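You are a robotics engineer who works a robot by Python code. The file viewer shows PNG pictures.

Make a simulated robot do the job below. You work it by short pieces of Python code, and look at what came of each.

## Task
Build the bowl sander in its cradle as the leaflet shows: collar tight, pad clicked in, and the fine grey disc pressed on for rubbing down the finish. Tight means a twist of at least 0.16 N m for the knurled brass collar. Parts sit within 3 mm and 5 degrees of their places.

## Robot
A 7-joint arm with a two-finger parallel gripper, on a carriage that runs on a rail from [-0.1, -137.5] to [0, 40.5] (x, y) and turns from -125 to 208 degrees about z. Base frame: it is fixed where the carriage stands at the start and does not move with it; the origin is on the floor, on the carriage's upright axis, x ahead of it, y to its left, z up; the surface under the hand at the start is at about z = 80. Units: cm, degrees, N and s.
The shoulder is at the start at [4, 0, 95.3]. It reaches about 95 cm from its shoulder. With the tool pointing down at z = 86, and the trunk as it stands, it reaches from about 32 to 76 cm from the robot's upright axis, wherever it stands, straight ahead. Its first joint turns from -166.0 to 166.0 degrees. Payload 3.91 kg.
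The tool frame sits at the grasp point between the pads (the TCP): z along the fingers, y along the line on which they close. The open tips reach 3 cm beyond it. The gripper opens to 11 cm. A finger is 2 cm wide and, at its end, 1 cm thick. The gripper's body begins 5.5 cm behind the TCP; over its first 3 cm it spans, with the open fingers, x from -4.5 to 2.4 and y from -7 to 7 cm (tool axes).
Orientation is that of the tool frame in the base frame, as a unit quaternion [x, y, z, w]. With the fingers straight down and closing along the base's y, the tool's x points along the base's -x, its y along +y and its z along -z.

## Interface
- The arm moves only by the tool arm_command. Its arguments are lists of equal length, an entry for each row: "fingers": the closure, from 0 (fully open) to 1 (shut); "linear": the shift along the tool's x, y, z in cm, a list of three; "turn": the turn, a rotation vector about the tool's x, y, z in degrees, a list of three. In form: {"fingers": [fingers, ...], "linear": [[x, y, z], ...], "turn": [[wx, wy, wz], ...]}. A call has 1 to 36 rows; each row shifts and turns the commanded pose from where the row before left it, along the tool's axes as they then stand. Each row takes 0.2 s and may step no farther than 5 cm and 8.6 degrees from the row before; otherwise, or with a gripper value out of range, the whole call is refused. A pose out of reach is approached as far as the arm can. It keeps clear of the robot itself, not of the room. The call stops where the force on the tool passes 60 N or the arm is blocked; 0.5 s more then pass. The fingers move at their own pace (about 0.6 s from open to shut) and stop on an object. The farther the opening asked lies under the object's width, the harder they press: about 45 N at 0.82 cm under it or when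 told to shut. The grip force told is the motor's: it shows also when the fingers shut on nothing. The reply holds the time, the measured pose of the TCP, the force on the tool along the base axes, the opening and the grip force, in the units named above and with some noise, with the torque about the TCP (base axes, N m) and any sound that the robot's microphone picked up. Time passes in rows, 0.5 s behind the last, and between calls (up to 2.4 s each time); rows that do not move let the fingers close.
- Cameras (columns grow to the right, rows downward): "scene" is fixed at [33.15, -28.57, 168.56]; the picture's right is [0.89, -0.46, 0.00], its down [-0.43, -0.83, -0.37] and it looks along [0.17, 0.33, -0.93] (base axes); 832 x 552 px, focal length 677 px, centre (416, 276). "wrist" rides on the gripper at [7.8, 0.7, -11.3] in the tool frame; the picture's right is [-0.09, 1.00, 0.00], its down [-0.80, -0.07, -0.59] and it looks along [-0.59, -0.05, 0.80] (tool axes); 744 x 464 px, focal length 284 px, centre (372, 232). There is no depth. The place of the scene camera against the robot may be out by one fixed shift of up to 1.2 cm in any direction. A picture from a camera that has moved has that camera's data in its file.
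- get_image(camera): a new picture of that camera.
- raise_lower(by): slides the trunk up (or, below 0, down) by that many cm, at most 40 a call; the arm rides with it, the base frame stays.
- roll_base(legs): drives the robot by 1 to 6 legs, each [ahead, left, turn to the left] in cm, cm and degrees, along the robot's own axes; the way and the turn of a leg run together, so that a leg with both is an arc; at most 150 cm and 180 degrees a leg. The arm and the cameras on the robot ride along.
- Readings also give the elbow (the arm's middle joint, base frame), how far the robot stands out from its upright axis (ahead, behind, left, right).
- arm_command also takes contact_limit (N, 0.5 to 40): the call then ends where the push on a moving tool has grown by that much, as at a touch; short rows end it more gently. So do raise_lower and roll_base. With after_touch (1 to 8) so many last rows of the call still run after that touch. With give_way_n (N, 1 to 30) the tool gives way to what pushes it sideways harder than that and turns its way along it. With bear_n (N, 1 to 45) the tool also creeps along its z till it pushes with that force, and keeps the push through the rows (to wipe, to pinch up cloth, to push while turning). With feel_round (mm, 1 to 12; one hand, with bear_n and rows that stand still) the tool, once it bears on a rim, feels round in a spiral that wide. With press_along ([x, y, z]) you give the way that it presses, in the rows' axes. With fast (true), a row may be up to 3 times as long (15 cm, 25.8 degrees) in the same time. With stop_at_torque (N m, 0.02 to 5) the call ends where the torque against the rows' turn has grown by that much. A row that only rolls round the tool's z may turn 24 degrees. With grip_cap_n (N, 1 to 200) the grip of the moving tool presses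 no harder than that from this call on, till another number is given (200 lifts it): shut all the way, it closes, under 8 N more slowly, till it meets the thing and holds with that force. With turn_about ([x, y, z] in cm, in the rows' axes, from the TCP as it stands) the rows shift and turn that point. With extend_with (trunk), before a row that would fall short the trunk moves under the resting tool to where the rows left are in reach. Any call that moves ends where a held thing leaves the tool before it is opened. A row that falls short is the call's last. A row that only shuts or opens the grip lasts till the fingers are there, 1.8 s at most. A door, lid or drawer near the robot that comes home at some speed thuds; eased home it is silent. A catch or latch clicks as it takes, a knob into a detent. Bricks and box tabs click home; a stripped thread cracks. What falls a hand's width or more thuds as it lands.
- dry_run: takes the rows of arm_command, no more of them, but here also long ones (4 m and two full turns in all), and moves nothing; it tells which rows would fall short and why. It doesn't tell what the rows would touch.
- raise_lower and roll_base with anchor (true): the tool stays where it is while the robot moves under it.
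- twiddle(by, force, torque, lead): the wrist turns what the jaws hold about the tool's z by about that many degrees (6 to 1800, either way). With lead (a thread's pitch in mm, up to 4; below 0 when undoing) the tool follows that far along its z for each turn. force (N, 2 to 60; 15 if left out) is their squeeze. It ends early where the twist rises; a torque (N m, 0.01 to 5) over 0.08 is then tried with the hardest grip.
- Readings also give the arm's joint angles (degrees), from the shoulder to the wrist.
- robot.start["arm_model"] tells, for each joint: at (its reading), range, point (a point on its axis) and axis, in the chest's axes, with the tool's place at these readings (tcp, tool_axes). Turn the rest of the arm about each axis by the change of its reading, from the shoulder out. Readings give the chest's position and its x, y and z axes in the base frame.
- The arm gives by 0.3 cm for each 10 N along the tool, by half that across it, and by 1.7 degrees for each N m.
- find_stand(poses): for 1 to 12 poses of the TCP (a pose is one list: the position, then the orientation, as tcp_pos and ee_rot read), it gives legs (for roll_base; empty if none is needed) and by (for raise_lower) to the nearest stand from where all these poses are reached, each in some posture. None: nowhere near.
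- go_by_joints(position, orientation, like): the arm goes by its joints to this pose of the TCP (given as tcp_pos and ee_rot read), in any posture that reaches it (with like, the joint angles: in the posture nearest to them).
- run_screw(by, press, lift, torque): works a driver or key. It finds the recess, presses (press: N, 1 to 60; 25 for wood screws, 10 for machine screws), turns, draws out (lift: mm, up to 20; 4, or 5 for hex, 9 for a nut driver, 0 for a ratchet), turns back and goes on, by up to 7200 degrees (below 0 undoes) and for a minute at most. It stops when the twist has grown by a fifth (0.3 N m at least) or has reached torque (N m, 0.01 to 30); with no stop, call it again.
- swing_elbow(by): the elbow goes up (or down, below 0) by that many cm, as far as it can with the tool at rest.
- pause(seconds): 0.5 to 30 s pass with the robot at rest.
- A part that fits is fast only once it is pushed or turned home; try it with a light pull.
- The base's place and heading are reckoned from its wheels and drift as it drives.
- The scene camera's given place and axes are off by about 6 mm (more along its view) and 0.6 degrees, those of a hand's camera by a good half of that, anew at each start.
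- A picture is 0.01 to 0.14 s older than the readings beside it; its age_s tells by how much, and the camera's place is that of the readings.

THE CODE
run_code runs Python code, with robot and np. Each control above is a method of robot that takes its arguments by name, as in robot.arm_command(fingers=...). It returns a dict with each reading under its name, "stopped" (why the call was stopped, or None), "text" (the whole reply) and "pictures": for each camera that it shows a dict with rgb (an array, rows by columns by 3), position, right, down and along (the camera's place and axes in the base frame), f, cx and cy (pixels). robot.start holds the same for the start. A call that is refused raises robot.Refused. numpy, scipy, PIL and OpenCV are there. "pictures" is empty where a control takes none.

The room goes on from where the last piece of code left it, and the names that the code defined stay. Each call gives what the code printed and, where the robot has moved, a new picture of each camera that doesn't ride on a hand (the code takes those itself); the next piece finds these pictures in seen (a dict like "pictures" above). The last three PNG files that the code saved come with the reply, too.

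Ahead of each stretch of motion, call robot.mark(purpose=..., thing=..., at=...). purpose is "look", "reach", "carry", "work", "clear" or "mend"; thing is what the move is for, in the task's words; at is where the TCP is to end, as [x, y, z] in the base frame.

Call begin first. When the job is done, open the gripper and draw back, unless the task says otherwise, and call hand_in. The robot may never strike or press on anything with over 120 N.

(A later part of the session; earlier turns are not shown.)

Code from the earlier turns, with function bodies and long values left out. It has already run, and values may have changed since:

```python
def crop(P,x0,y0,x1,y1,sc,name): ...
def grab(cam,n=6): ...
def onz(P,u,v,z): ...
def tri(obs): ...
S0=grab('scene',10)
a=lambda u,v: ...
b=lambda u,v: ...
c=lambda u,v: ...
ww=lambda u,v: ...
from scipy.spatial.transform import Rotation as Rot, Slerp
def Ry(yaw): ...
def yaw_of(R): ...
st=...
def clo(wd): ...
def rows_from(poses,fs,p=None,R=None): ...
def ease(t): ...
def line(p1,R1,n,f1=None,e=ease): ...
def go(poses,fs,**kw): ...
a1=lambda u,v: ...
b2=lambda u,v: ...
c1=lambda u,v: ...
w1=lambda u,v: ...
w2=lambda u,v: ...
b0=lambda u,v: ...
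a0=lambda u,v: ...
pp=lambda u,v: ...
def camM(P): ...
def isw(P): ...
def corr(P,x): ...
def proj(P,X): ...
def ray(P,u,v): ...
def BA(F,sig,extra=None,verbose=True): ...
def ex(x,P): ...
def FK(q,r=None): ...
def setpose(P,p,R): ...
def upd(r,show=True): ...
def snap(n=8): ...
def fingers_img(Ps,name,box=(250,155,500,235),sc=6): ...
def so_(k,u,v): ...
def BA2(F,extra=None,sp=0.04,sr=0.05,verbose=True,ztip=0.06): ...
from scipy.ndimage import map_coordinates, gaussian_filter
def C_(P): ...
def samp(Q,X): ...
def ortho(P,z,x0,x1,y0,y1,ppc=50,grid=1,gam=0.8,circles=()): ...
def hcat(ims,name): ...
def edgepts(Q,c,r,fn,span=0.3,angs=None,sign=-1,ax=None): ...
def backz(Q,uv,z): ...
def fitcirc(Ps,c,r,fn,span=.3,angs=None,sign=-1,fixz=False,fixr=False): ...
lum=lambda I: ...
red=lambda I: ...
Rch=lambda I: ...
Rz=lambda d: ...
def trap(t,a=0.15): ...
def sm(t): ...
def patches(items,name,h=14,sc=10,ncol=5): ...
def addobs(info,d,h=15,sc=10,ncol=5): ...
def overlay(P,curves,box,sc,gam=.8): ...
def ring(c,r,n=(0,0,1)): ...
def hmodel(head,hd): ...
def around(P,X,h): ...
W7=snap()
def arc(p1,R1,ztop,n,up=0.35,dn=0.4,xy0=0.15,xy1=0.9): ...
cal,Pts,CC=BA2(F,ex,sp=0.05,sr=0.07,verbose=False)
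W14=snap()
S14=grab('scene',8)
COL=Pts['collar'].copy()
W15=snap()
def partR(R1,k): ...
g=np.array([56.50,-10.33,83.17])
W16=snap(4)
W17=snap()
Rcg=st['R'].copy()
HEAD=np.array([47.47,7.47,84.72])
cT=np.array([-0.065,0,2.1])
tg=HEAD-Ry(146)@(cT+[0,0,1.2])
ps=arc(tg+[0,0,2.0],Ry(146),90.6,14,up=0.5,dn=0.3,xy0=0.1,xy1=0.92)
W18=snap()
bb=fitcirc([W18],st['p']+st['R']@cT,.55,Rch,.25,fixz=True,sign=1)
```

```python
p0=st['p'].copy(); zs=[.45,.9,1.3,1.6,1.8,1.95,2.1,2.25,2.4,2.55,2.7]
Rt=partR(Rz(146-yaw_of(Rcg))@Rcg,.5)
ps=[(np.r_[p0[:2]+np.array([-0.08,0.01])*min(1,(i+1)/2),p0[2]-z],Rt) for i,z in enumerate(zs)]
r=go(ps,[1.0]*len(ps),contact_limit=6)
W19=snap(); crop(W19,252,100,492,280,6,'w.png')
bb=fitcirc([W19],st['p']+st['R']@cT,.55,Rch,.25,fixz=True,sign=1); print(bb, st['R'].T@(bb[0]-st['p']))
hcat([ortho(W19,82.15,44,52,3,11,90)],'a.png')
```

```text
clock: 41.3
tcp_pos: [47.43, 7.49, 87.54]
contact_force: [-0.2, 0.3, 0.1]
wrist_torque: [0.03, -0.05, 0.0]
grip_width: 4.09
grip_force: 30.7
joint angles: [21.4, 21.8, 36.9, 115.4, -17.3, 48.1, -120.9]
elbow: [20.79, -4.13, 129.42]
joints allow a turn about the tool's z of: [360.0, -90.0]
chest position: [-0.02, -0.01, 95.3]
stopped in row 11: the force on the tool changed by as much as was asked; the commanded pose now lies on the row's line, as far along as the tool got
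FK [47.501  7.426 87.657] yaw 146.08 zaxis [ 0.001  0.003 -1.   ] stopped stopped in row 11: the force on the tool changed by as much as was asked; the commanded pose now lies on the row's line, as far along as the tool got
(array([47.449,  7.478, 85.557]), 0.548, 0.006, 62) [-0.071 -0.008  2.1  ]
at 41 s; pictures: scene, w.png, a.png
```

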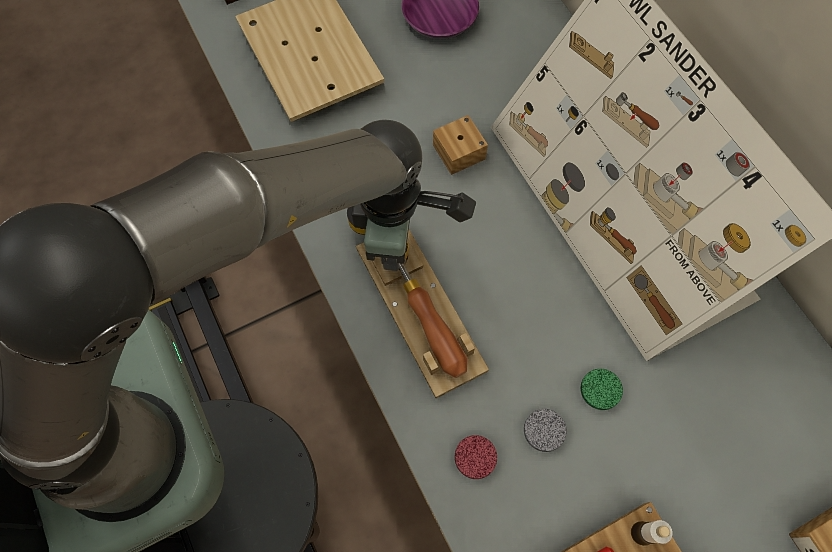

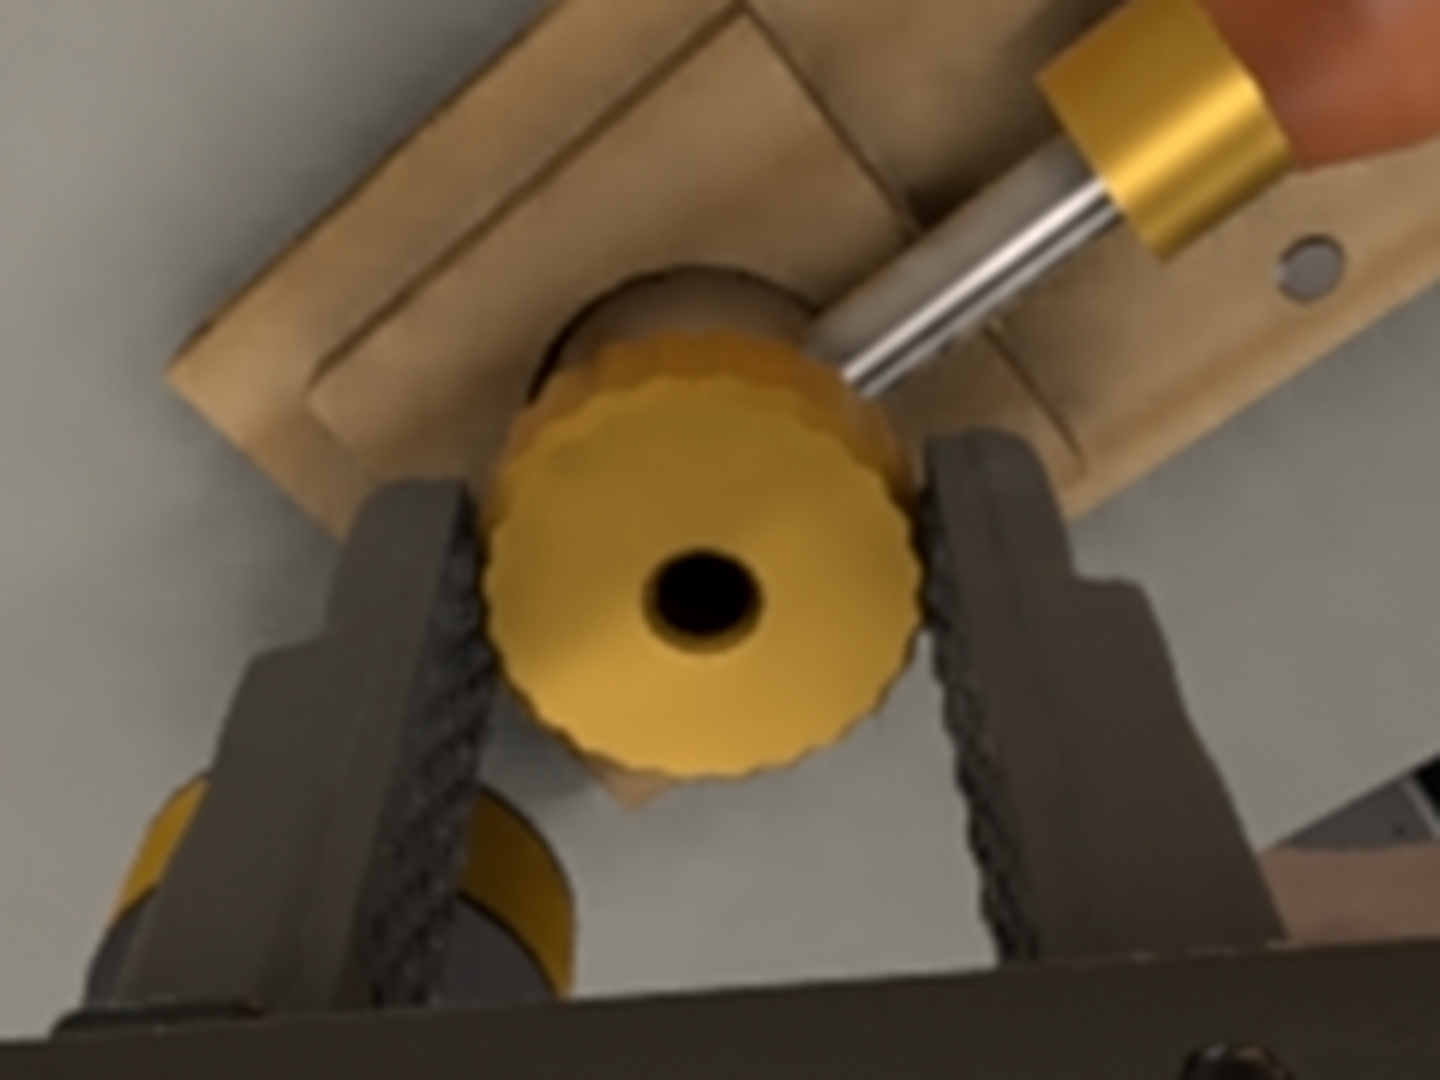

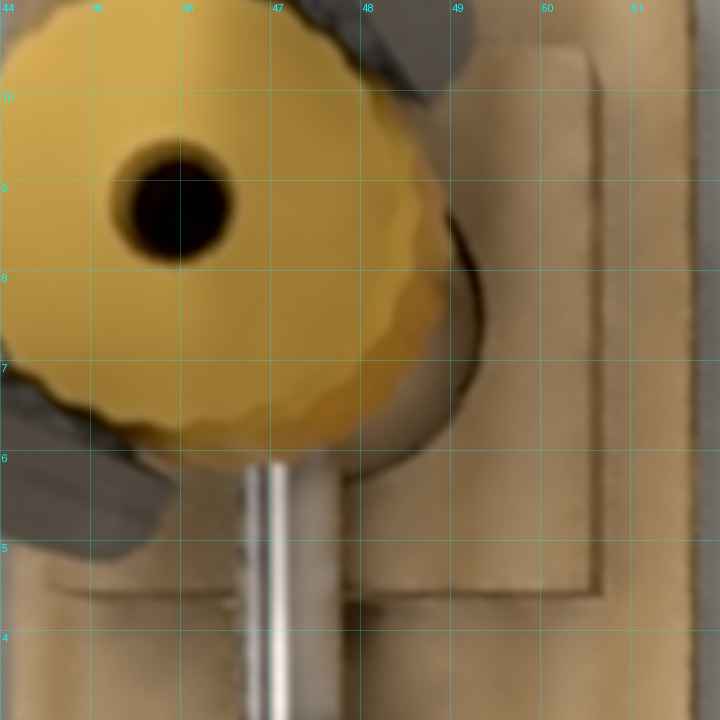

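```python
robot.mark(purpose='work',thing='knurled brass collar',at=st['p'].tolist())
n=11
r=upd(robot.arm_command(fingers=[1.0]*n,linear=[[0,0,0]]*n,turn=[[0,0,8.0]]*n,turn_about=[-0.06,0,0],bear_n=5,stop_at_torque=0.2))
def colstate(P):
    bb=fitcirc([P],st['p']+st['R']@cT,.55,Rch,.25,fixz=True,sign=1); c=bb[0]; Q=C_(P)
    a=np.radians(np.arange(0,360,1.)); v=samp(Q,c+1.98*np.stack([np.cos(a),np.sin(a),0*a],-1)); v=v[:,0]-v[:,2]; v=v-gaussian_filter(v,8,mode='wrap')
    sp=np.fft.rfft(v); k=18+np.abs(sp[18:34]).argmax()
    print('collar',bb,st['R'].T@(c-st['p']),'lobes',k,'phase deg',round(-np.degrees(np.angle(sp[k]))/k,1))
colstate(W19)
W20=snap(); colstate(W20); crop(W20,252,100,492,280,6,'w.png')
```

```text
clock: 43.9
tcp_pos: [47.4, 7.47, 87.5]
contact_force: [3.2, 0.2, 3.9]
wrist_torque: [-0.04, -0.15, 0.02]
grip_width: 4.09
grip_force: 30.8
joint angles: [6.1, 18.9, 18.3, 115.7, -7.8, 46.3, -41.5]
elbow: [19.81, -0.3, 130.08]
joints allow a turn about the tool's z of: [280.0, -180.0]
chest position: [-0.02, 0.0, 95.31]
FK [47.437  7.402 87.576] yaw 58.12 zaxis [ 0.003  0.004 -1.   ] stopped None
collar (array([47.412,  7.508, 85.476]), 0.551, 0.006, 62) [-0.066  0.079  2.1  ] lobes 24 phase deg 0.4
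collar (array([47.407,  7.414, 85.476]), 0.479, 0.021, 62) [0.017 0.033 2.1  ] lobes 24 phase deg 1.6
at 44 s; pictures: scene, w.png
```

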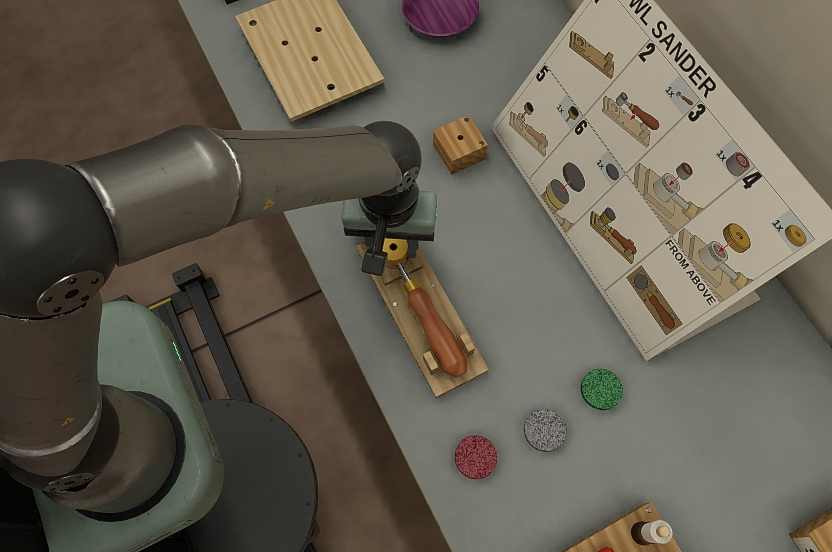

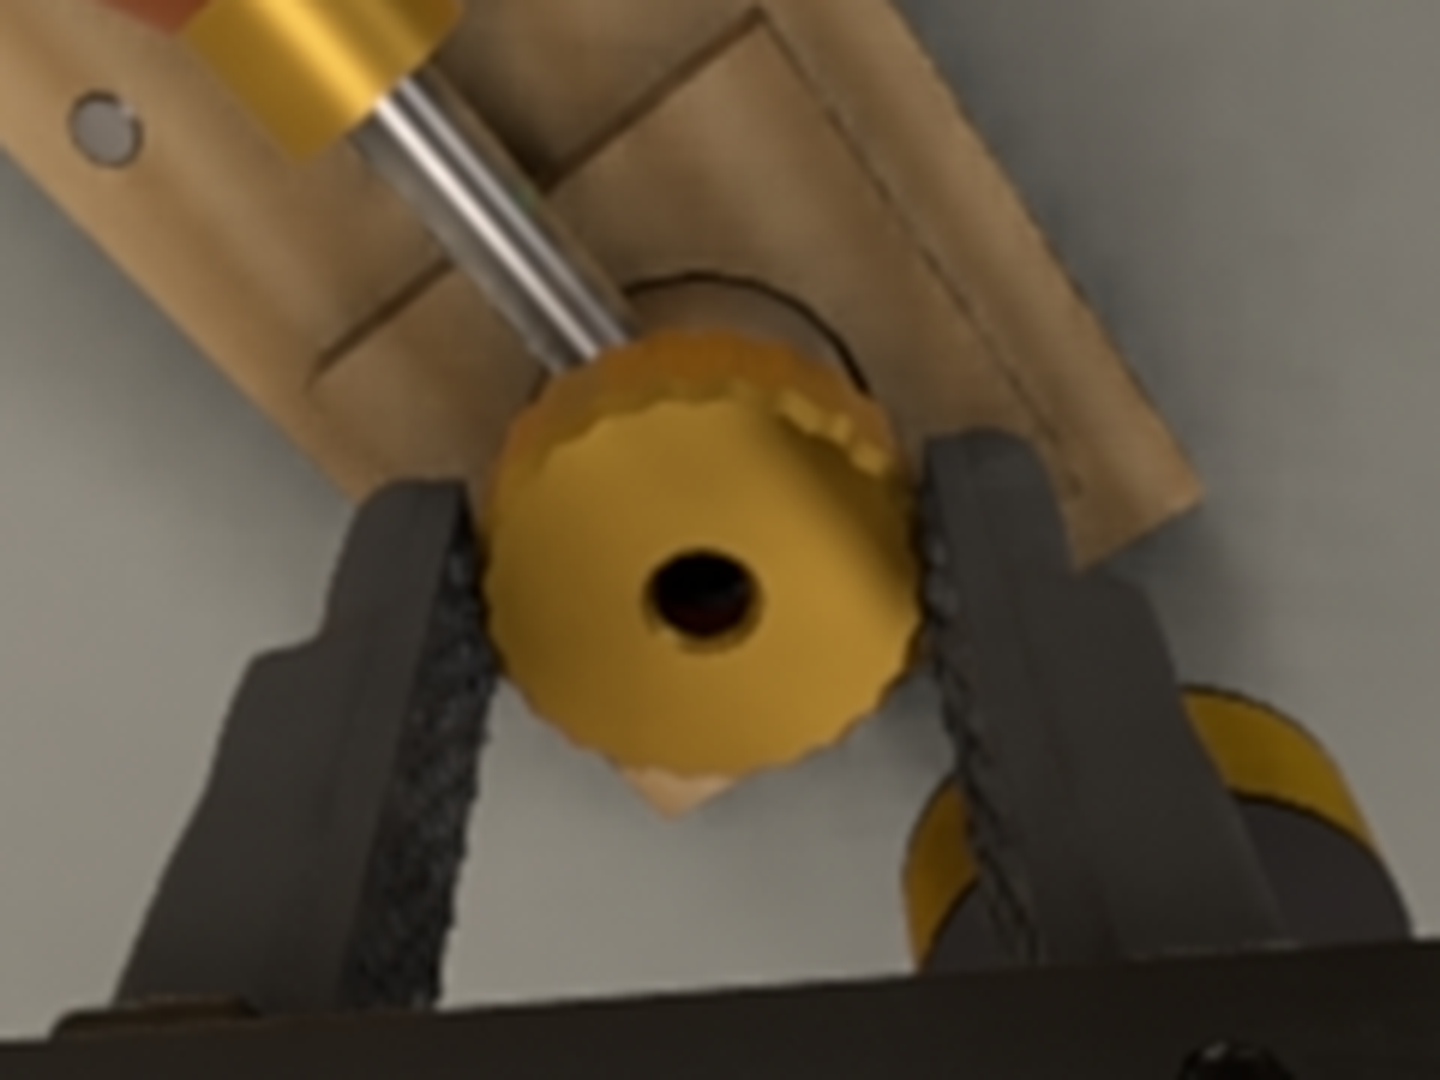

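```python
def brief(r,tag): print(tag,'FK',st['p'],'rd',r['tcp_pos'],'yaw',round(yaw_of(st['R']),1),'z',st['R'][:2,2],'F',r['contact_force'],'T',r['wrist_torque'],'w',r['grip_width'],r['grip_force'],r['stopped'],[l for l in r['text'].split('\n') if 'sound' in l or 'heard' in l or 'click' in l or 'crack' in l])
def windback(shift=(0,0,0),to=146):
    tot=to-yaw_of(st['R']); k=int(np.ceil((tot-8)/21)); sh=(st['R'].T@np.array(shift,float)).tolist()
    r=upd(robot.arm_command(fingers=[clo(4.95)]*(k+2),linear=[[0,0,0],sh]+[[0,0,0]]*k,turn=[[0,0,0],[0,0,-8]]+[[0,0,-(tot-8)/k]]*k),False); st['f']=clo(4.95); brief(r,'back'); return r
def stroke(tq=0.2,to=58,n=8,cap=45):
    tot=yaw_of(st['R'])-to
    r=upd(robot.arm_command(fingers=[1.0]*(n+1),linear=[[0,0,0]]*(n+1),turn=[[0,0,0]]+[[0,0,tot/n]]*n,bear_n=4,stop_at_torque=tq,grip_cap_n=cap),False); st['f']=1.0; brief(r,'turn'); return r
windback((0.04,0.05,0.1))
Wa=snap(4); colstate(Wa)
r=stroke(); print(r['text'])
Wb=snap(4); colstate(Wb)
hcat([crop(P,272,100,492,280,4,'/tmp/t.jpg') for P in (Wa,Wb)],'w.png')
```

```text
back FK [47.394  7.376 87.425] rd [47.43, 7.37, 87.4] yaw 146.0 z [-0.005  0.002] F [-0.2, -0.5, 0.9] T [-0.01, -0.01, 0.04] w 4.98 0.0 None []
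collar (array([47.316,  7.439, 85.325]), 0.537, 0.014, 62) [-0.088 -0.012  2.1  ] lobes 24 phase deg 2.4
turn FK [47.446  7.495 87.48 ] rd [47.46, 7.4, 87.38] yaw 58.0 z [0.005 0.006] F [2.4, 2.4, 4.5] T [0.01, -0.05, 0.03] w 4.06 45.1 None []
clock: 48.6
tcp_pos: [47.46, 7.4, 87.38]
ee_rot: [-0.484, 0.875, 0.002, 0.004]
contact_force: [2.4, 2.4, 4.5]
wrist_torque: [0.01, -0.05, 0.03]
grip_width: 4.06
grip_force: 45.1
joint angles: [5.4, 18.9, 17.6, 115.8, -7.5, 46.0, -41.5]
elbow: [19.68, -0.25, 130.07]
joints allow a turn about the tool's z of: [280.0, -180.0]
trunk travel left (down, up): [-39.8, 19.2]
robot x, y, heading: [0.06, 0.35, 0.0]
stands out: [53.4, 20.9, 61.5, 158.5]
chest position: [-0.01, 0.0, 95.31]
chest axes: [[1.0, 0.0, -0.0001], [0.0, 1.0, -0.0001], [0.0001, 0.0001, 1.0]]
collar (array([47.436,  7.53 , 85.381]), 0.48, 0.026, 62) [-0.008  0.03   2.1  ] lobes 24 phase deg 3.2
at 49 s; pictures: scene, w.png
```

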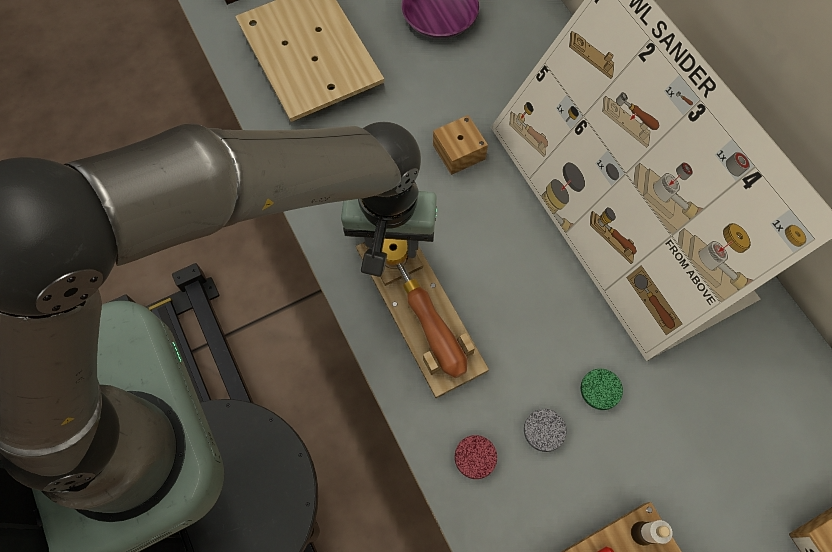

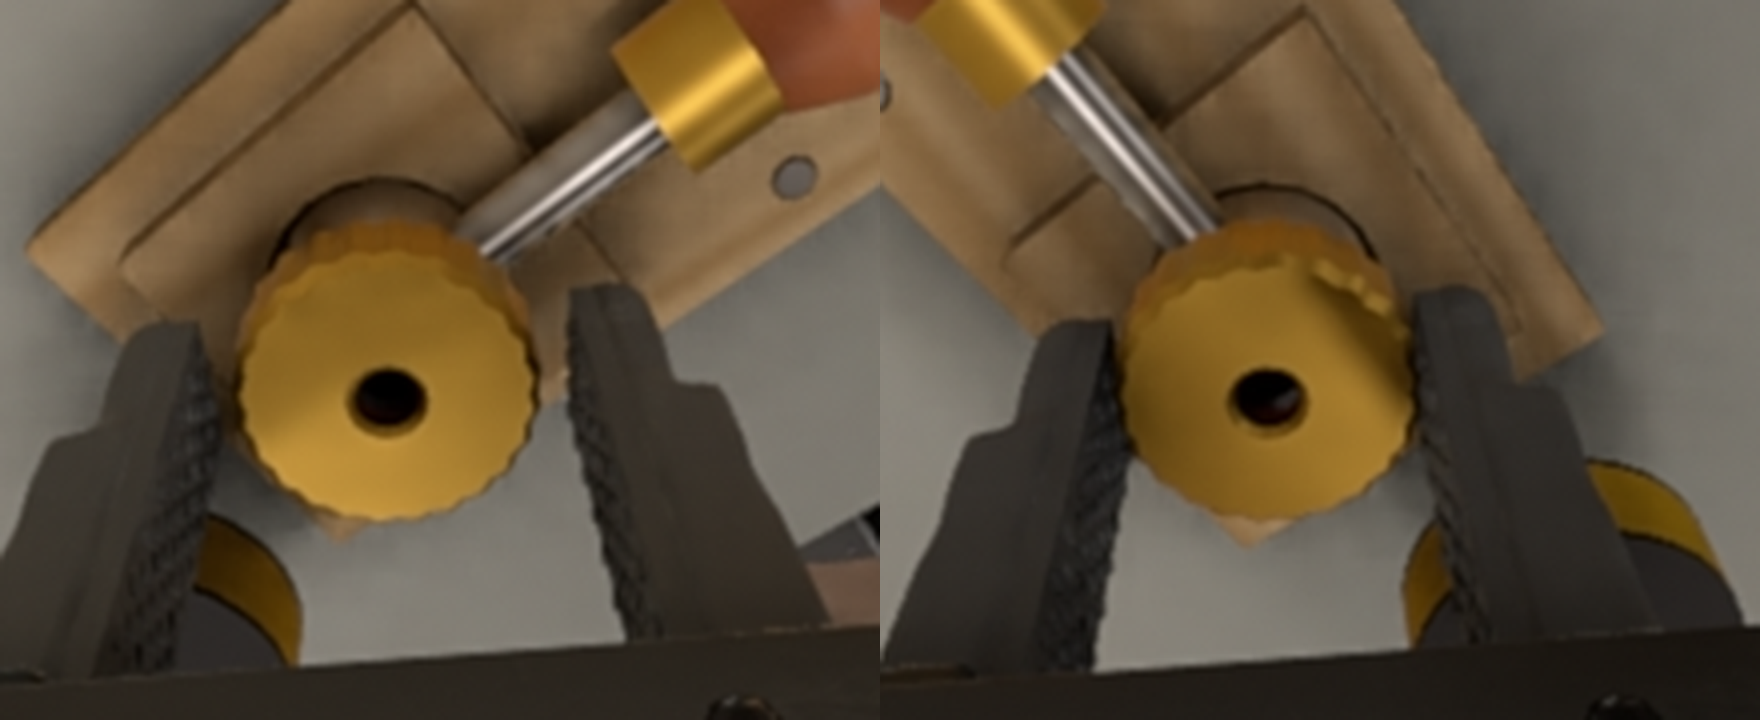

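```python
def scene_hole():
    P=grab('scene',4); b=fitcirc([P],[47.45,7.45,85.3],.5,Rch,.3,fixz=True,sign=1); print('  scene hole',b); return P
Sa=scene_hole()
for i in range(3):
    Fx=np.array(st['last']['contact_force']); windback((0.012*Fx[0],0.012*Fx[1],0.12))
    r=stroke(); Sb=scene_hole()
    if r['stopped'] or abs(r['wrist_torque'][2])>0.1: print(r['text']); break
Wb=snap(4); colstate(Wb); crop(Wb,252,100,492,280,6,'w.png')
```

```text
scene hole (array([47.445,  7.491, 85.3  ]), 0.531, 0.013, 62)
back FK [47.401  7.485 87.408] rd [47.54, 7.55, 87.47] yaw 146.2 z [-0.002 -0.001] F [0.3, -1.0, -0.3] T [0.01, 0.0, 0.04] w 4.93 0.1 None []
turn FK [47.477  7.441 87.42 ] rd [47.56, 7.53, 87.44] yaw 57.8 z [0.006 0.003] F [3.2, 0.8, 2.2] T [0.05, -0.08, 0.02] w 4.05 44.7 None []
  scene hole (array([47.424,  7.468, 85.3  ]), 0.521, 0.013, 62)
back FK [47.459  7.436 87.355] rd [47.53, 7.52, 87.33] yaw 146.2 z [-0.005 -0.   ] F [1.1, 0.0, -0.2] T [0.01, -0.03, 0.0] w 4.95 0.0 None []
turn FK [47.52   7.378 87.333] rd [47.54, 7.51, 87.29] yaw 57.6 z [0.002 0.004] F [2.0, -0.4, 3.0] T [0.0, 0.0, 0.02] w 4.05 45.3 None []
  scene hole (array([47.48 ,  7.488, 85.3  ]), 0.522, 0.013, 62)
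back FK [47.542  7.485 87.397] rd [47.49, 7.54, 87.37] yaw 146.6 z [-0.005 -0.   ] F [0.1, -0.1, -1.3] T [-0.02, -0.01, 0.02] w 4.98 0.0 None []
turn FK [47.484  7.461 87.303] rd [47.44, 7.52, 87.32] yaw 57.3 z [0.001 0.005] F [-0.6, -0.2, 2.6] T [0.0, 0.02, 0.03] w 4.04 44.9 None []
  scene hole (array([47.527,  7.524, 85.3  ]), 0.522, 0.007, 62)
collar (array([47.512,  7.515, 85.203]), 0.463, 0.019, 62) [-0.052  0.002  2.1  ] lobes 24 phase deg 7.2
at 63 s; pictures: scene, w.png
```

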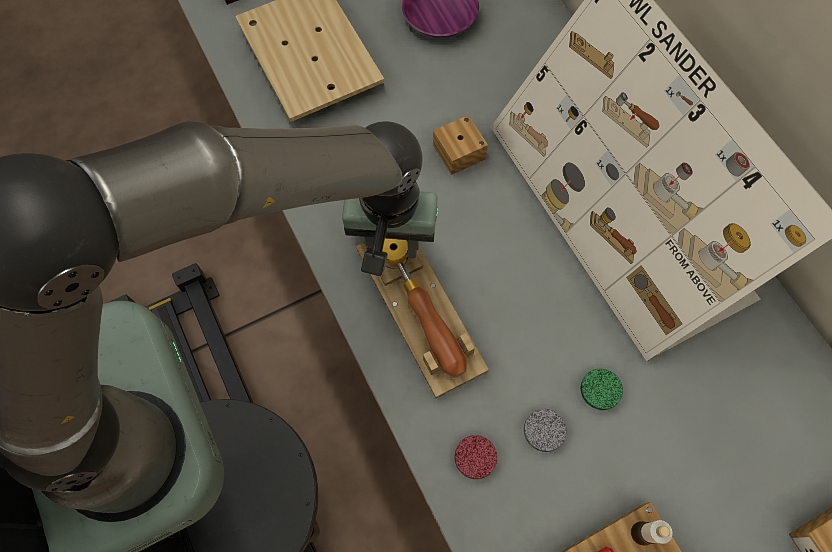

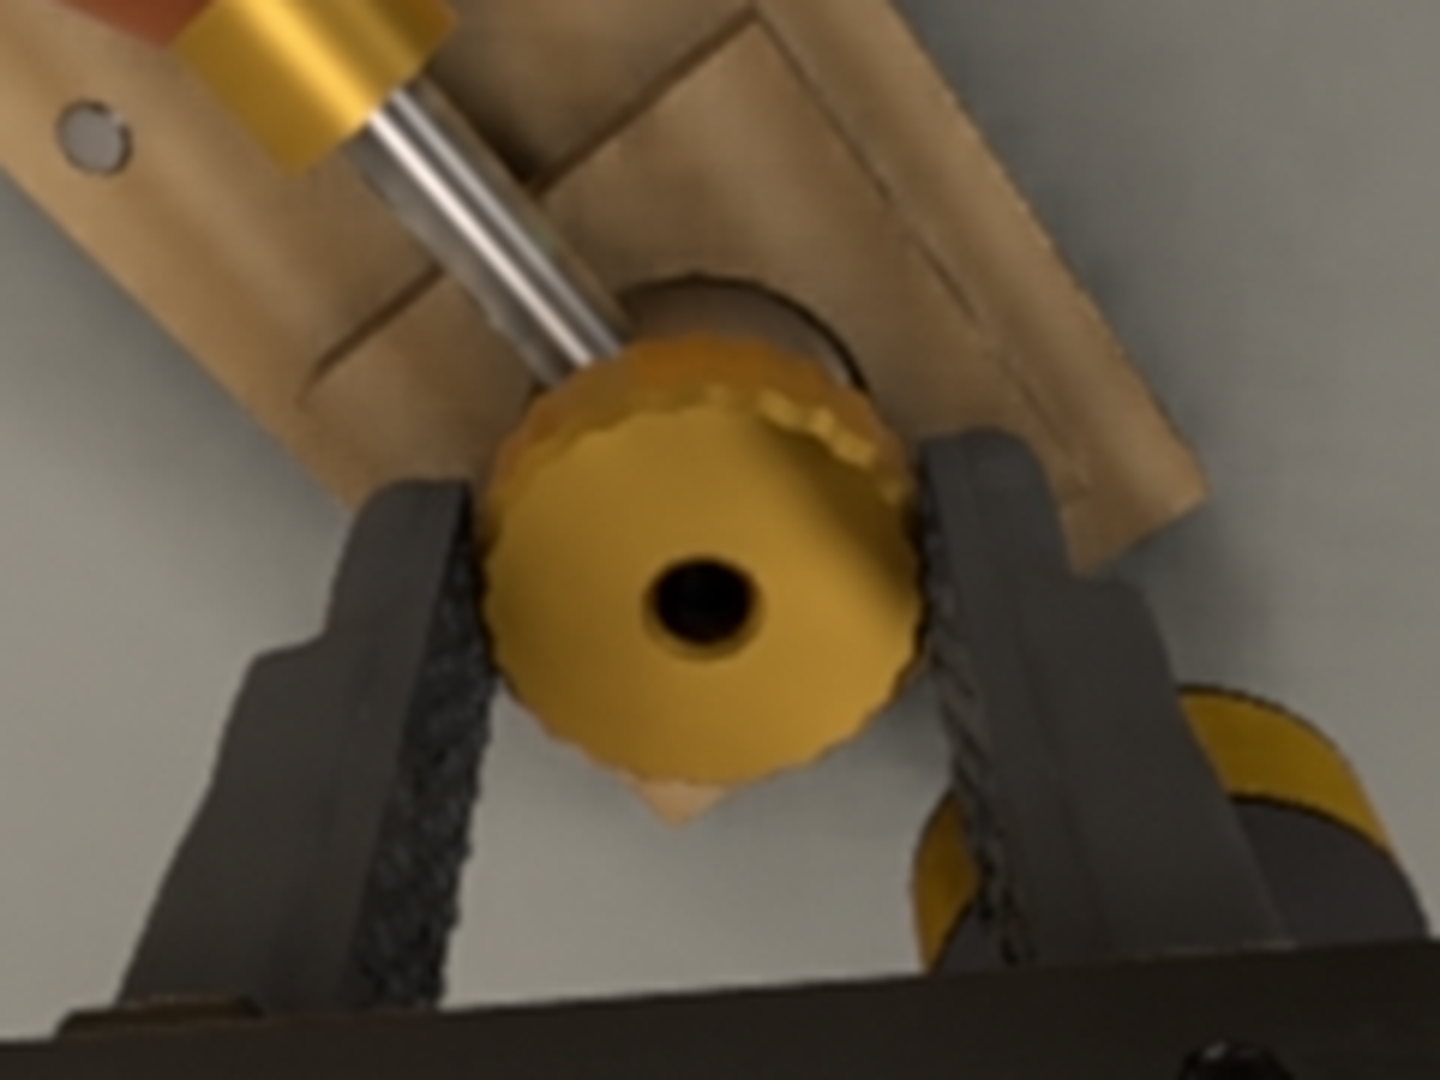

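```python
for i in range(3):
    Fx=np.array(st['last']['contact_force']); windback((0.008*Fx[0],0.008*Fx[1],0.12))
    r=stroke(tq=0.18,n=11,cap=14); Sb=scene_hole()
    if r['stopped'] or abs(r['wrist_torque'][2])>0.1: print(r['text']); break
Wb=snap(4); colstate(Wb); crop(Wb,252,100,492,280,6,'w.png')
```

```text
back FK [47.428  7.52  87.341] rd [47.47, 7.55, 87.39] yaw 146.4 z [-0.004  0.005] F [-0.3, 0.2, -0.6] T [-0.02, 0.02, -0.02] w 4.94 0.0 None []
turn FK [47.482  7.545 87.296] rd [47.51, 7.59, 87.34] yaw 58.0 z [0.002 0.003] F [-1.0, 0.6, 4.9] T [0.0, 0.05, 0.07] w 4.09 13.5 None []
  scene hole (array([47.513,  7.501, 85.3  ]), 0.518, 0.01, 62)
back FK [47.508  7.472 87.308] rd [47.62, 7.58, 87.27] yaw 146.4 z [-0.003  0.001] F [0.8, 0.9, 0.1] T [0.0, 0.0, -0.02] w 4.99 0.0 None []
turn FK [47.509  7.415 87.258] rd [47.61, 7.57, 87.24] yaw 57.3 z [0.    0.005] F [-0.1, 0.0, 1.6] T [-0.04, 0.06, 0.03] w 4.11 13.1 None []
  scene hole (array([47.459,  7.434, 85.3  ]), 0.507, 0.013, 62)
back FK [47.551  7.47  87.272] rd [47.51, 7.57, 87.22] yaw 146.3 z [-0.003  0.005] F [0.2, 0.0, 0.2] T [0.03, 0.01, 0.01] w 4.9 0.0 None []
turn FK [47.491  7.465 87.246] rd [47.47, 7.6, 87.19] yaw 57.8 z [0.001 0.003] F [-0.9, 0.9, 2.0] T [-0.04, -0.03, 0.01] w 4.11 13.4 None []
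  scene hole (array([47.519,  7.453, 85.3  ]), 0.527, 0.014, 62)
collar (array([47.499,  7.531, 85.147]), 0.472, 0.021, 62) [-0.055  0.026  2.1  ] lobes 24 phase deg -4.4
at 80 s; pictures: scene, w.png
```

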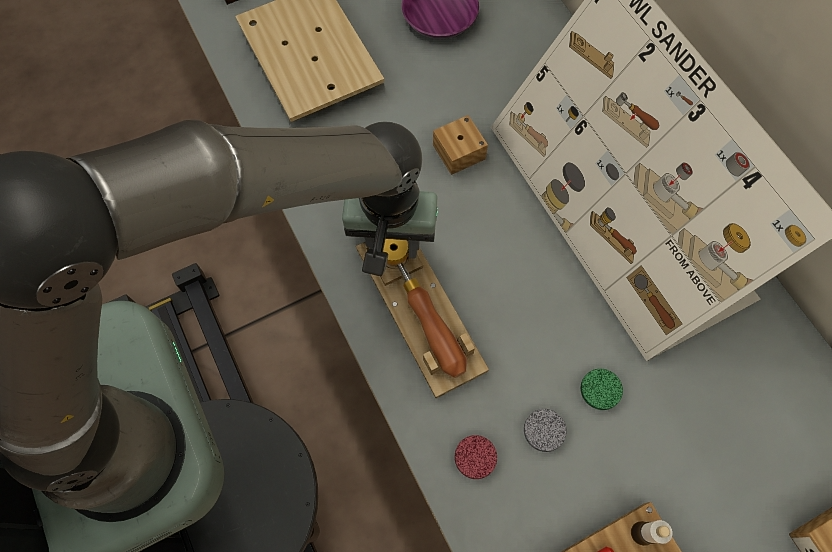

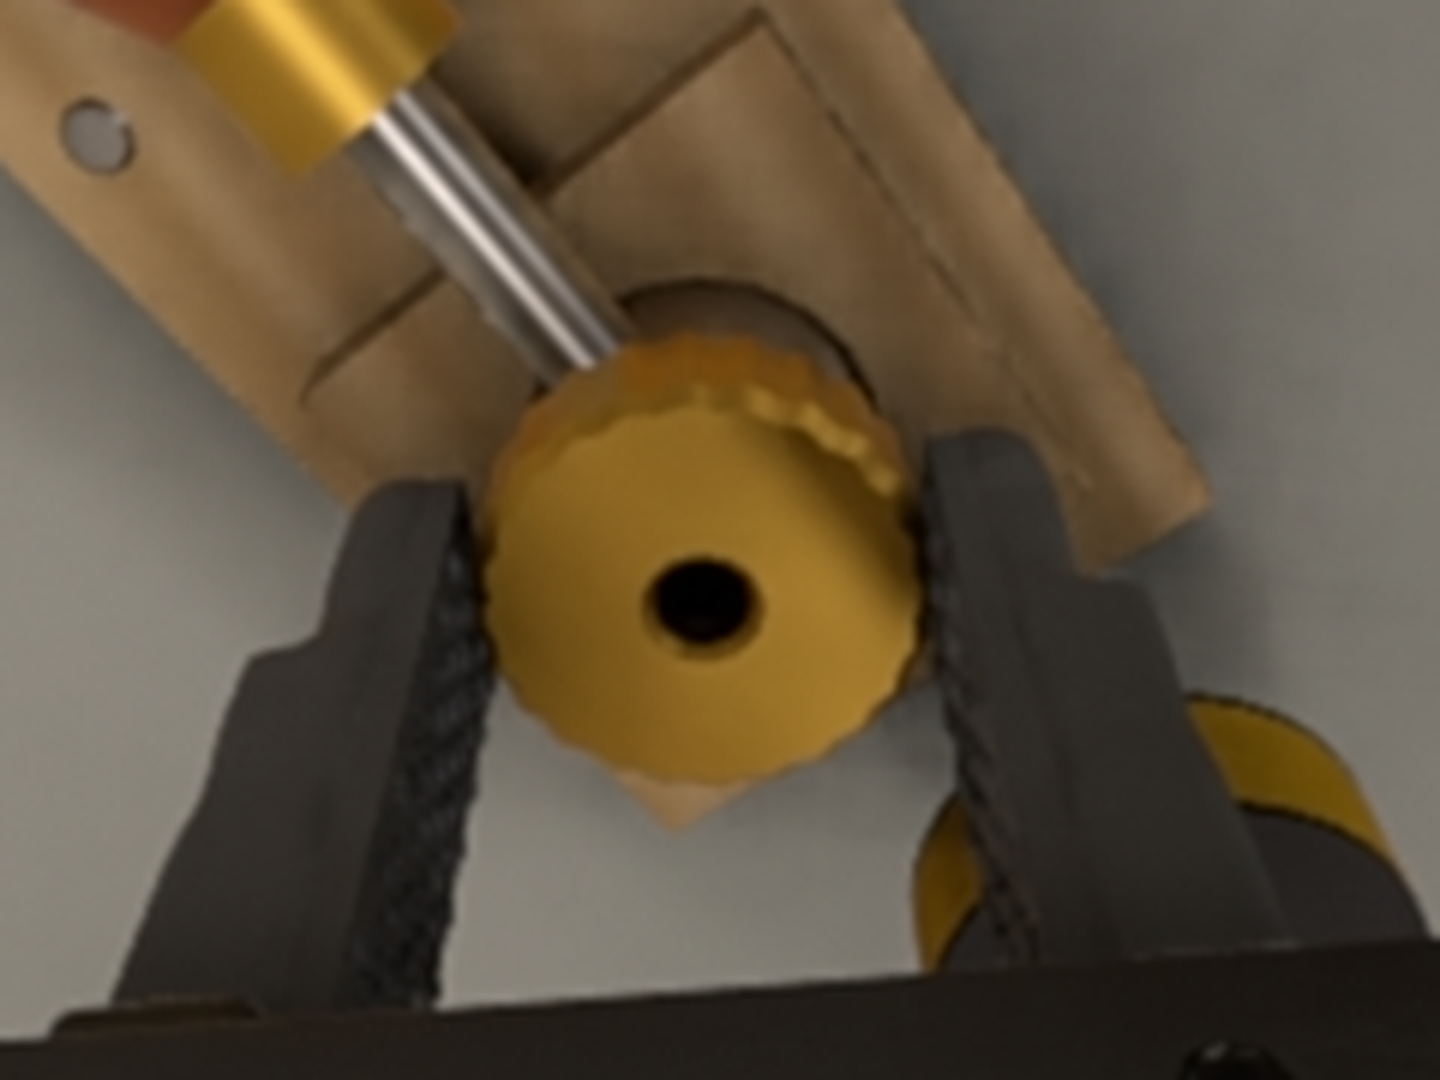

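```python
for i in range(4):
    Fx=np.array(st['last']['contact_force']); windback((0.008*Fx[0],0.008*Fx[1],0.11))
    r=stroke(tq=0.18,n=11,cap=14); Sb=scene_hole()
    if r['stopped'] or abs(r['wrist_torque'][2])>0.1: print(r['text']); break
Wb=snap(4); colstate(Wb); crop(Wb,252,100,492,280,6,'w.png')
```

```text
back FK [47.543  7.469 87.17 ] rd [47.5, 7.46, 87.06] yaw 146.1 z [-0.001  0.003] F [-0.3, -0.8, 0.1] T [0.0, 0.0, -0.01] w 4.93 0.0 None []
turn FK [47.494  7.449 87.085] rd [47.51, 7.44, 87.03] yaw 58.0 z [-0.002  0.004] F [-0.2, -0.1, 2.9] T [-0.11, -0.09, 0.02] w 4.1 12.7 None []
  scene hole (array([47.496,  7.408, 85.3  ]), 0.52, 0.014, 62)
back FK [47.47   7.471 87.056] rd [47.48, 7.54, 87.09] yaw 146.1 z [-0.002  0.006] F [0.4, 0.2, 0.2] T [0.01, -0.03, -0.02] w 4.93 0.1 None []
turn FK [47.461  7.478 87.019] rd [47.49, 7.58, 86.93] yaw 57.9 z [-0.001 -0.002] F [1.5, -0.9, 5.1] T [-0.08, -0.04, 0.05] w 4.16 12.8 None []
  scene hole (array([47.432,  7.381, 85.3  ]), 0.526, 0.007, 62)
back FK [47.523  7.514 87.022] rd [47.51, 7.62, 86.95] yaw 146.2 z [-0.003 -0.002] F [0.4, -0.3, -0.9] T [-0.02, 0.01, -0.02] w 4.94 0.2 None []
turn FK [47.54   7.515 86.977] rd [47.54, 7.57, 86.9] yaw 57.7 z [-0.001  0.005] F [0.7, 0.4, 3.0] T [-0.06, -0.09, 0.04] w 4.15 13.5 None []
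  scene hole (array([47.498,  7.403, 85.3  ]), 0.516, 0.014, 62)
back FK [47.566  7.498 86.987] rd [47.54, 7.6, 86.91] yaw 146.5 z [-0.001  0.005] F [0.4, 0.3, -0.5] T [0.0, -0.04, -0.02] w 4.95 0.1 None []
turn FK [47.56   7.525 86.977] rd [47.55, 7.45, 86.96] yaw 57.8 z [0.001 0.001] F [-0.5, 0.7, 4.9] T [0.0, -0.01, 0.14] w 4.16 12.9 None []
  scene hole (array([47.486,  7.406, 85.3  ]), 0.518, 0.013, 62)
clock: 102.2
tcp_pos: [47.55, 7.45, 86.96]
ee_rot: [-0.483, 0.875, 0.001, 0.0]
contact_force: [-0.5, 0.7, 4.9]
wrist_torque: [0.0, -0.01, 0.14]
grip_width: 4.16
grip_force: 12.9
joint angles: [1.9, 19.4, 13.7, 115.6, -6.3, 45.6, -42.3]
elbow: [20.29, 0.49, 129.79]
joints allow a turn about the tool's z of: [270.0, -180.0]
trunk travel left (down, up): [-39.8, 19.2]
robot x, y, heading: [0.05, 0.35, 0.0]
stands out: [53.6, 20.9, 61.5, 158.5]
chest position: [-0.04, -0.01, 95.31]
chest axes: [[1.0, 0.0, 0.0003], [0.0, 1.0, 0.0], [-0.0003, 0.0, 1.0]]
collar (array([47.597,  7.6  , 84.877]), 0.48, 0.027, 62) [-0.081  0.009  2.1  ] lobes 24 phase deg 1.8
at 102 s; pictures: scene, w.png
```

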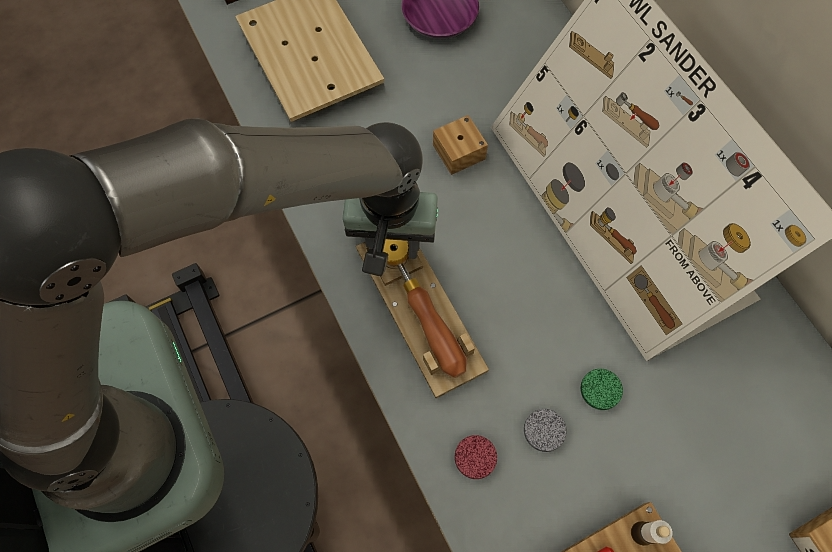

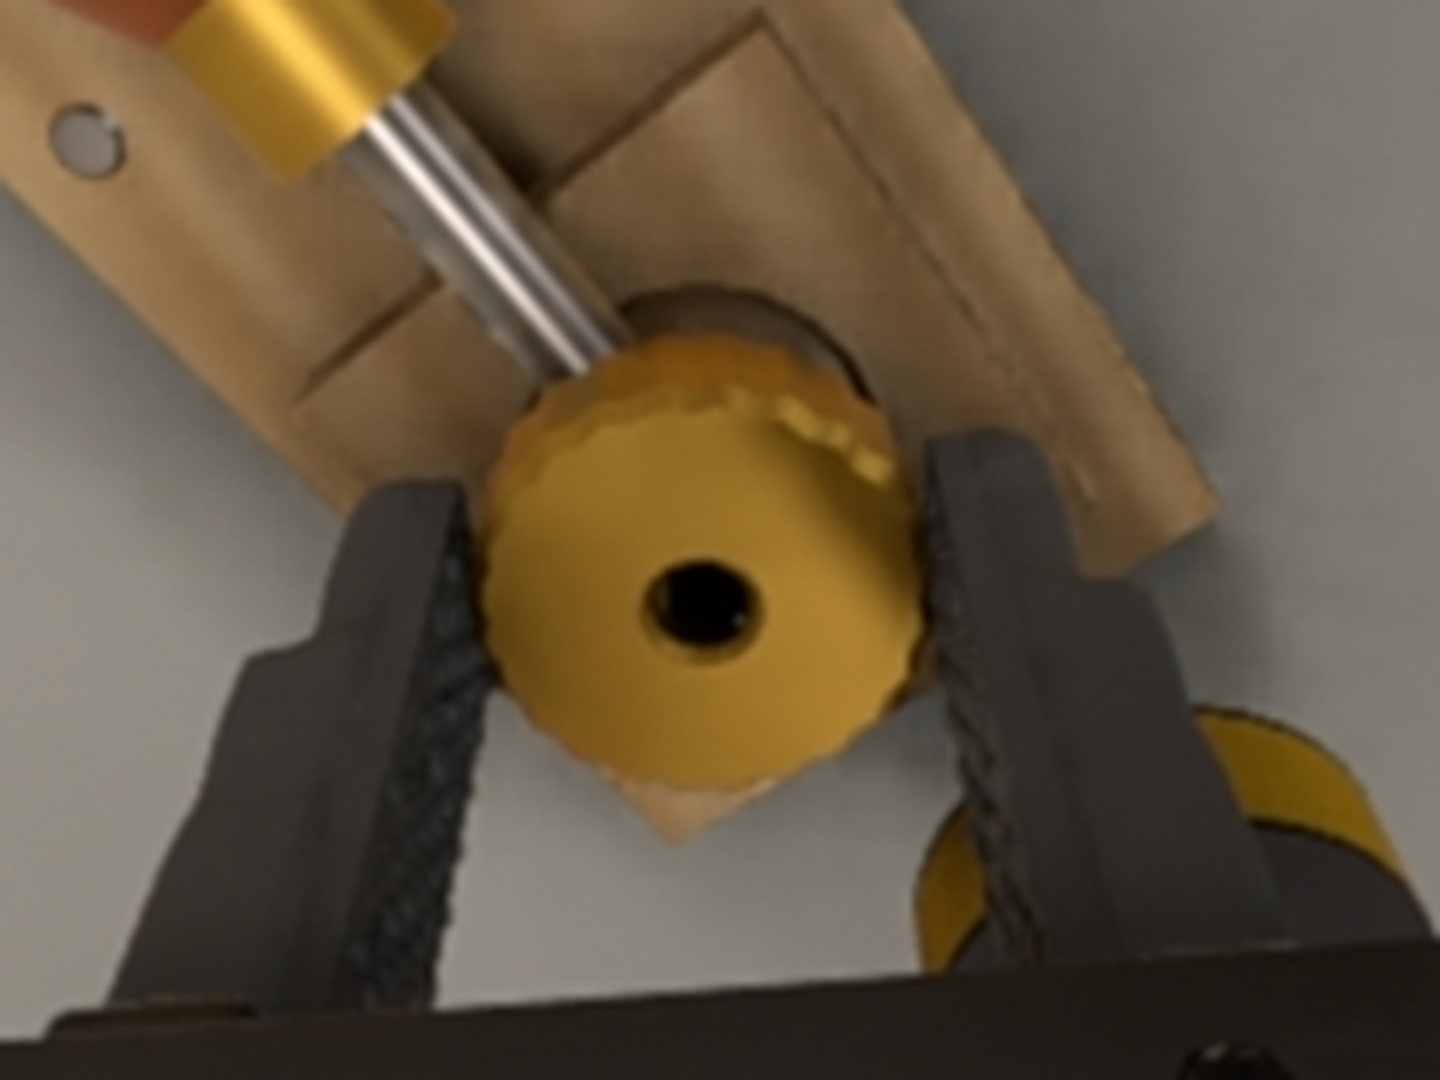

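```python
windback((-0.02,0,0.14),to=115)
Wa=snap(4); colstate(Wa)
r=stroke(tq=0.24,to=60,n=22,cap=25); print(r['text'])
Wb=snap(4); colstate(Wb); crop(Wb,252,100,492,280,6,'w.png')
```

```text
back FK [47.481  7.526 86.978] rd [47.54, 7.47, 86.99] yaw 115.1 z [-0.001 -0.002] F [1.1, -0.3, 0.2] T [0.0, -0.03, -0.03] w 4.95 0.1 None []
collar (array([47.421,  7.643, 84.878]), 0.554, 0.013, 62) [-0.136 -0.     2.1  ] lobes 24 phase deg 2.5
turn FK [47.523  7.455 86.933] rd [47.53, 7.46, 86.97] yaw 105.8 z [ 0.    -0.002] F [-1.0, -0.2, -0.1] T [0.0, -0.02, -0.09] w 4.08 27.2 stopped in row 6: the torque grew by the amount asked; the commanded pose is now the measured one []
clock: 107.2
tcp_pos: [47.53, 7.46, 86.97]
ee_rot: [0.798, -0.603, 0.0, 0.0]
contact_force: [-1.0, -0.2, -0.1]
wrist_torque: [0.0, -0.02, -0.09]
grip_width: 4.08
grip_force: 27.2
joint angles: [10.0, 20.3, 23.3, 115.7, -11.2, 46.1, -86.0]
elbow: [20.23, -1.31, 129.6]
joints allow a turn about the tool's z of: [320.0, -130.0]
trunk travel left (down, up): [-39.8, 19.2]
robot x, y, heading: [0.06, 0.35, 0.0]
stands out: [53.6, 20.9, 61.5, 158.5]
chest position: [-0.01, -0.01, 95.3]
chest axes: [[1.0, 0.0, 0.0], [0.0, 1.0, 0.0], [0.0, 0.0, 1.0]]
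stopped in row 6: the torque grew by the amount asked; the commanded pose is now the measured one
collar (array([47.494,  7.608, 84.833]), 0.549, 0.013, 62) [-0.158 -0.014  2.1  ] lobes 24 phase deg -5.2
at 107 s; pictures: scene, w.png
```

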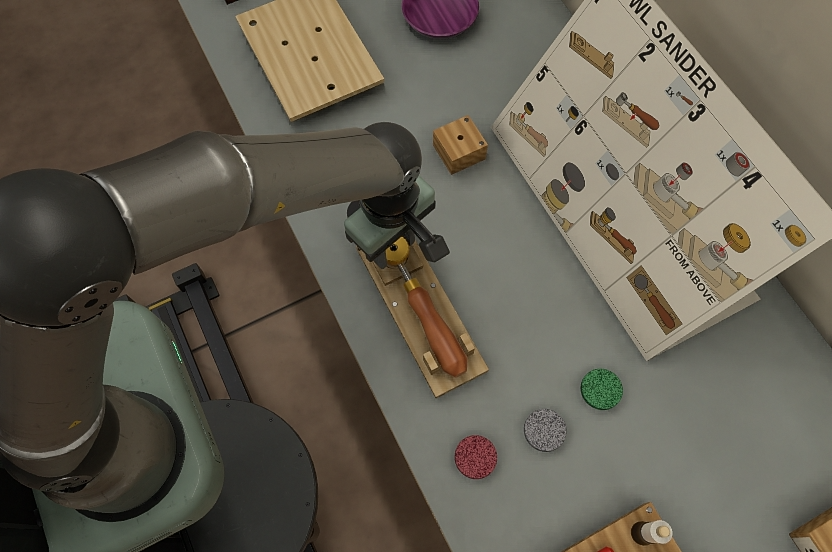

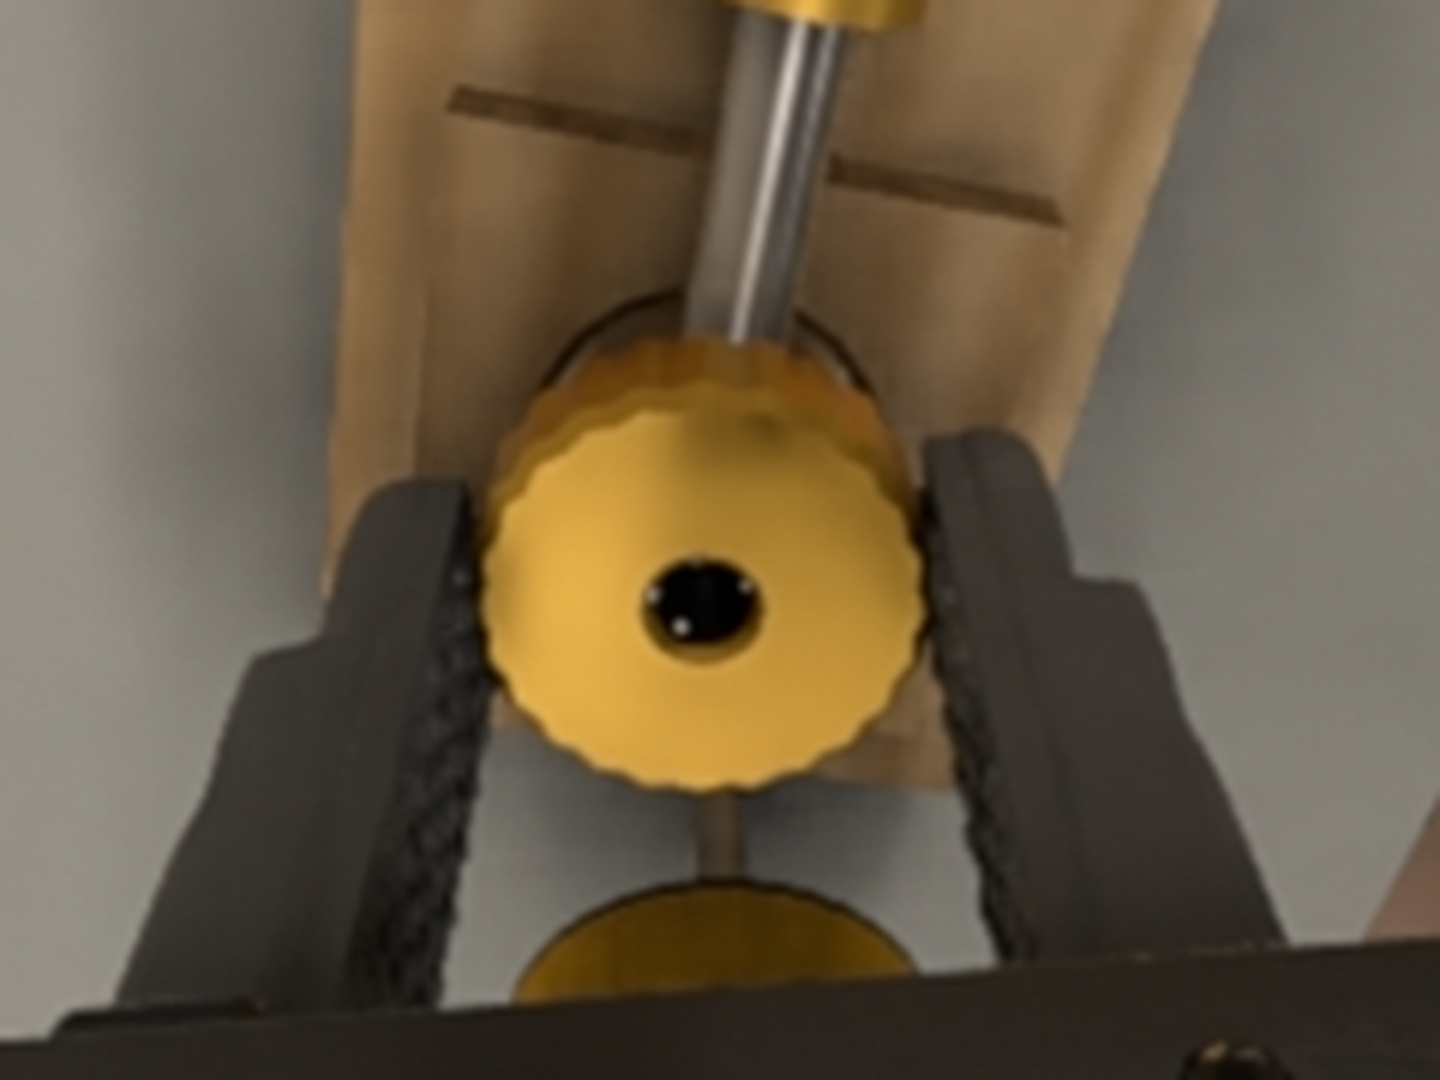

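```python
r=upd(robot.arm_command(fingers=[1.0]*5,linear=[[0,0,0]]*5,turn=[[0,0,.7]]*3+[[0,0,0]]*2))
Wb=snap(4); colstate(Wb)
```

```text
clock: 108.2
tcp_pos: [47.58, 7.44, 86.97]
contact_force: [-0.6, -0.2, 0.4]
mean force: [-0.81, 0.23, -0.19]
wrist_torque: [0.0, 0.01, 0.31]
grip_width: 4.08
grip_force: 26.9
joint angles: [9.8, 20.4, 23.0, 115.4, -10.9, 46.4, -84.8]
elbow: [20.42, -1.25, 129.96]
joints allow a turn about the tool's z of: [320.0, -130.0]
chest position: [-0.02, -0.01, 95.3]
FK [47.603  7.444 86.981] yaw 104.31 zaxis [-0.003 -0.003 -1.   ] stopped None
collar (array([47.57 ,  7.606, 84.881]), 0.555, 0.006, 62) [-0.168 -0.016  2.1  ] lobes 24 phase deg -6.8
at 108 s; pictures: scene
```

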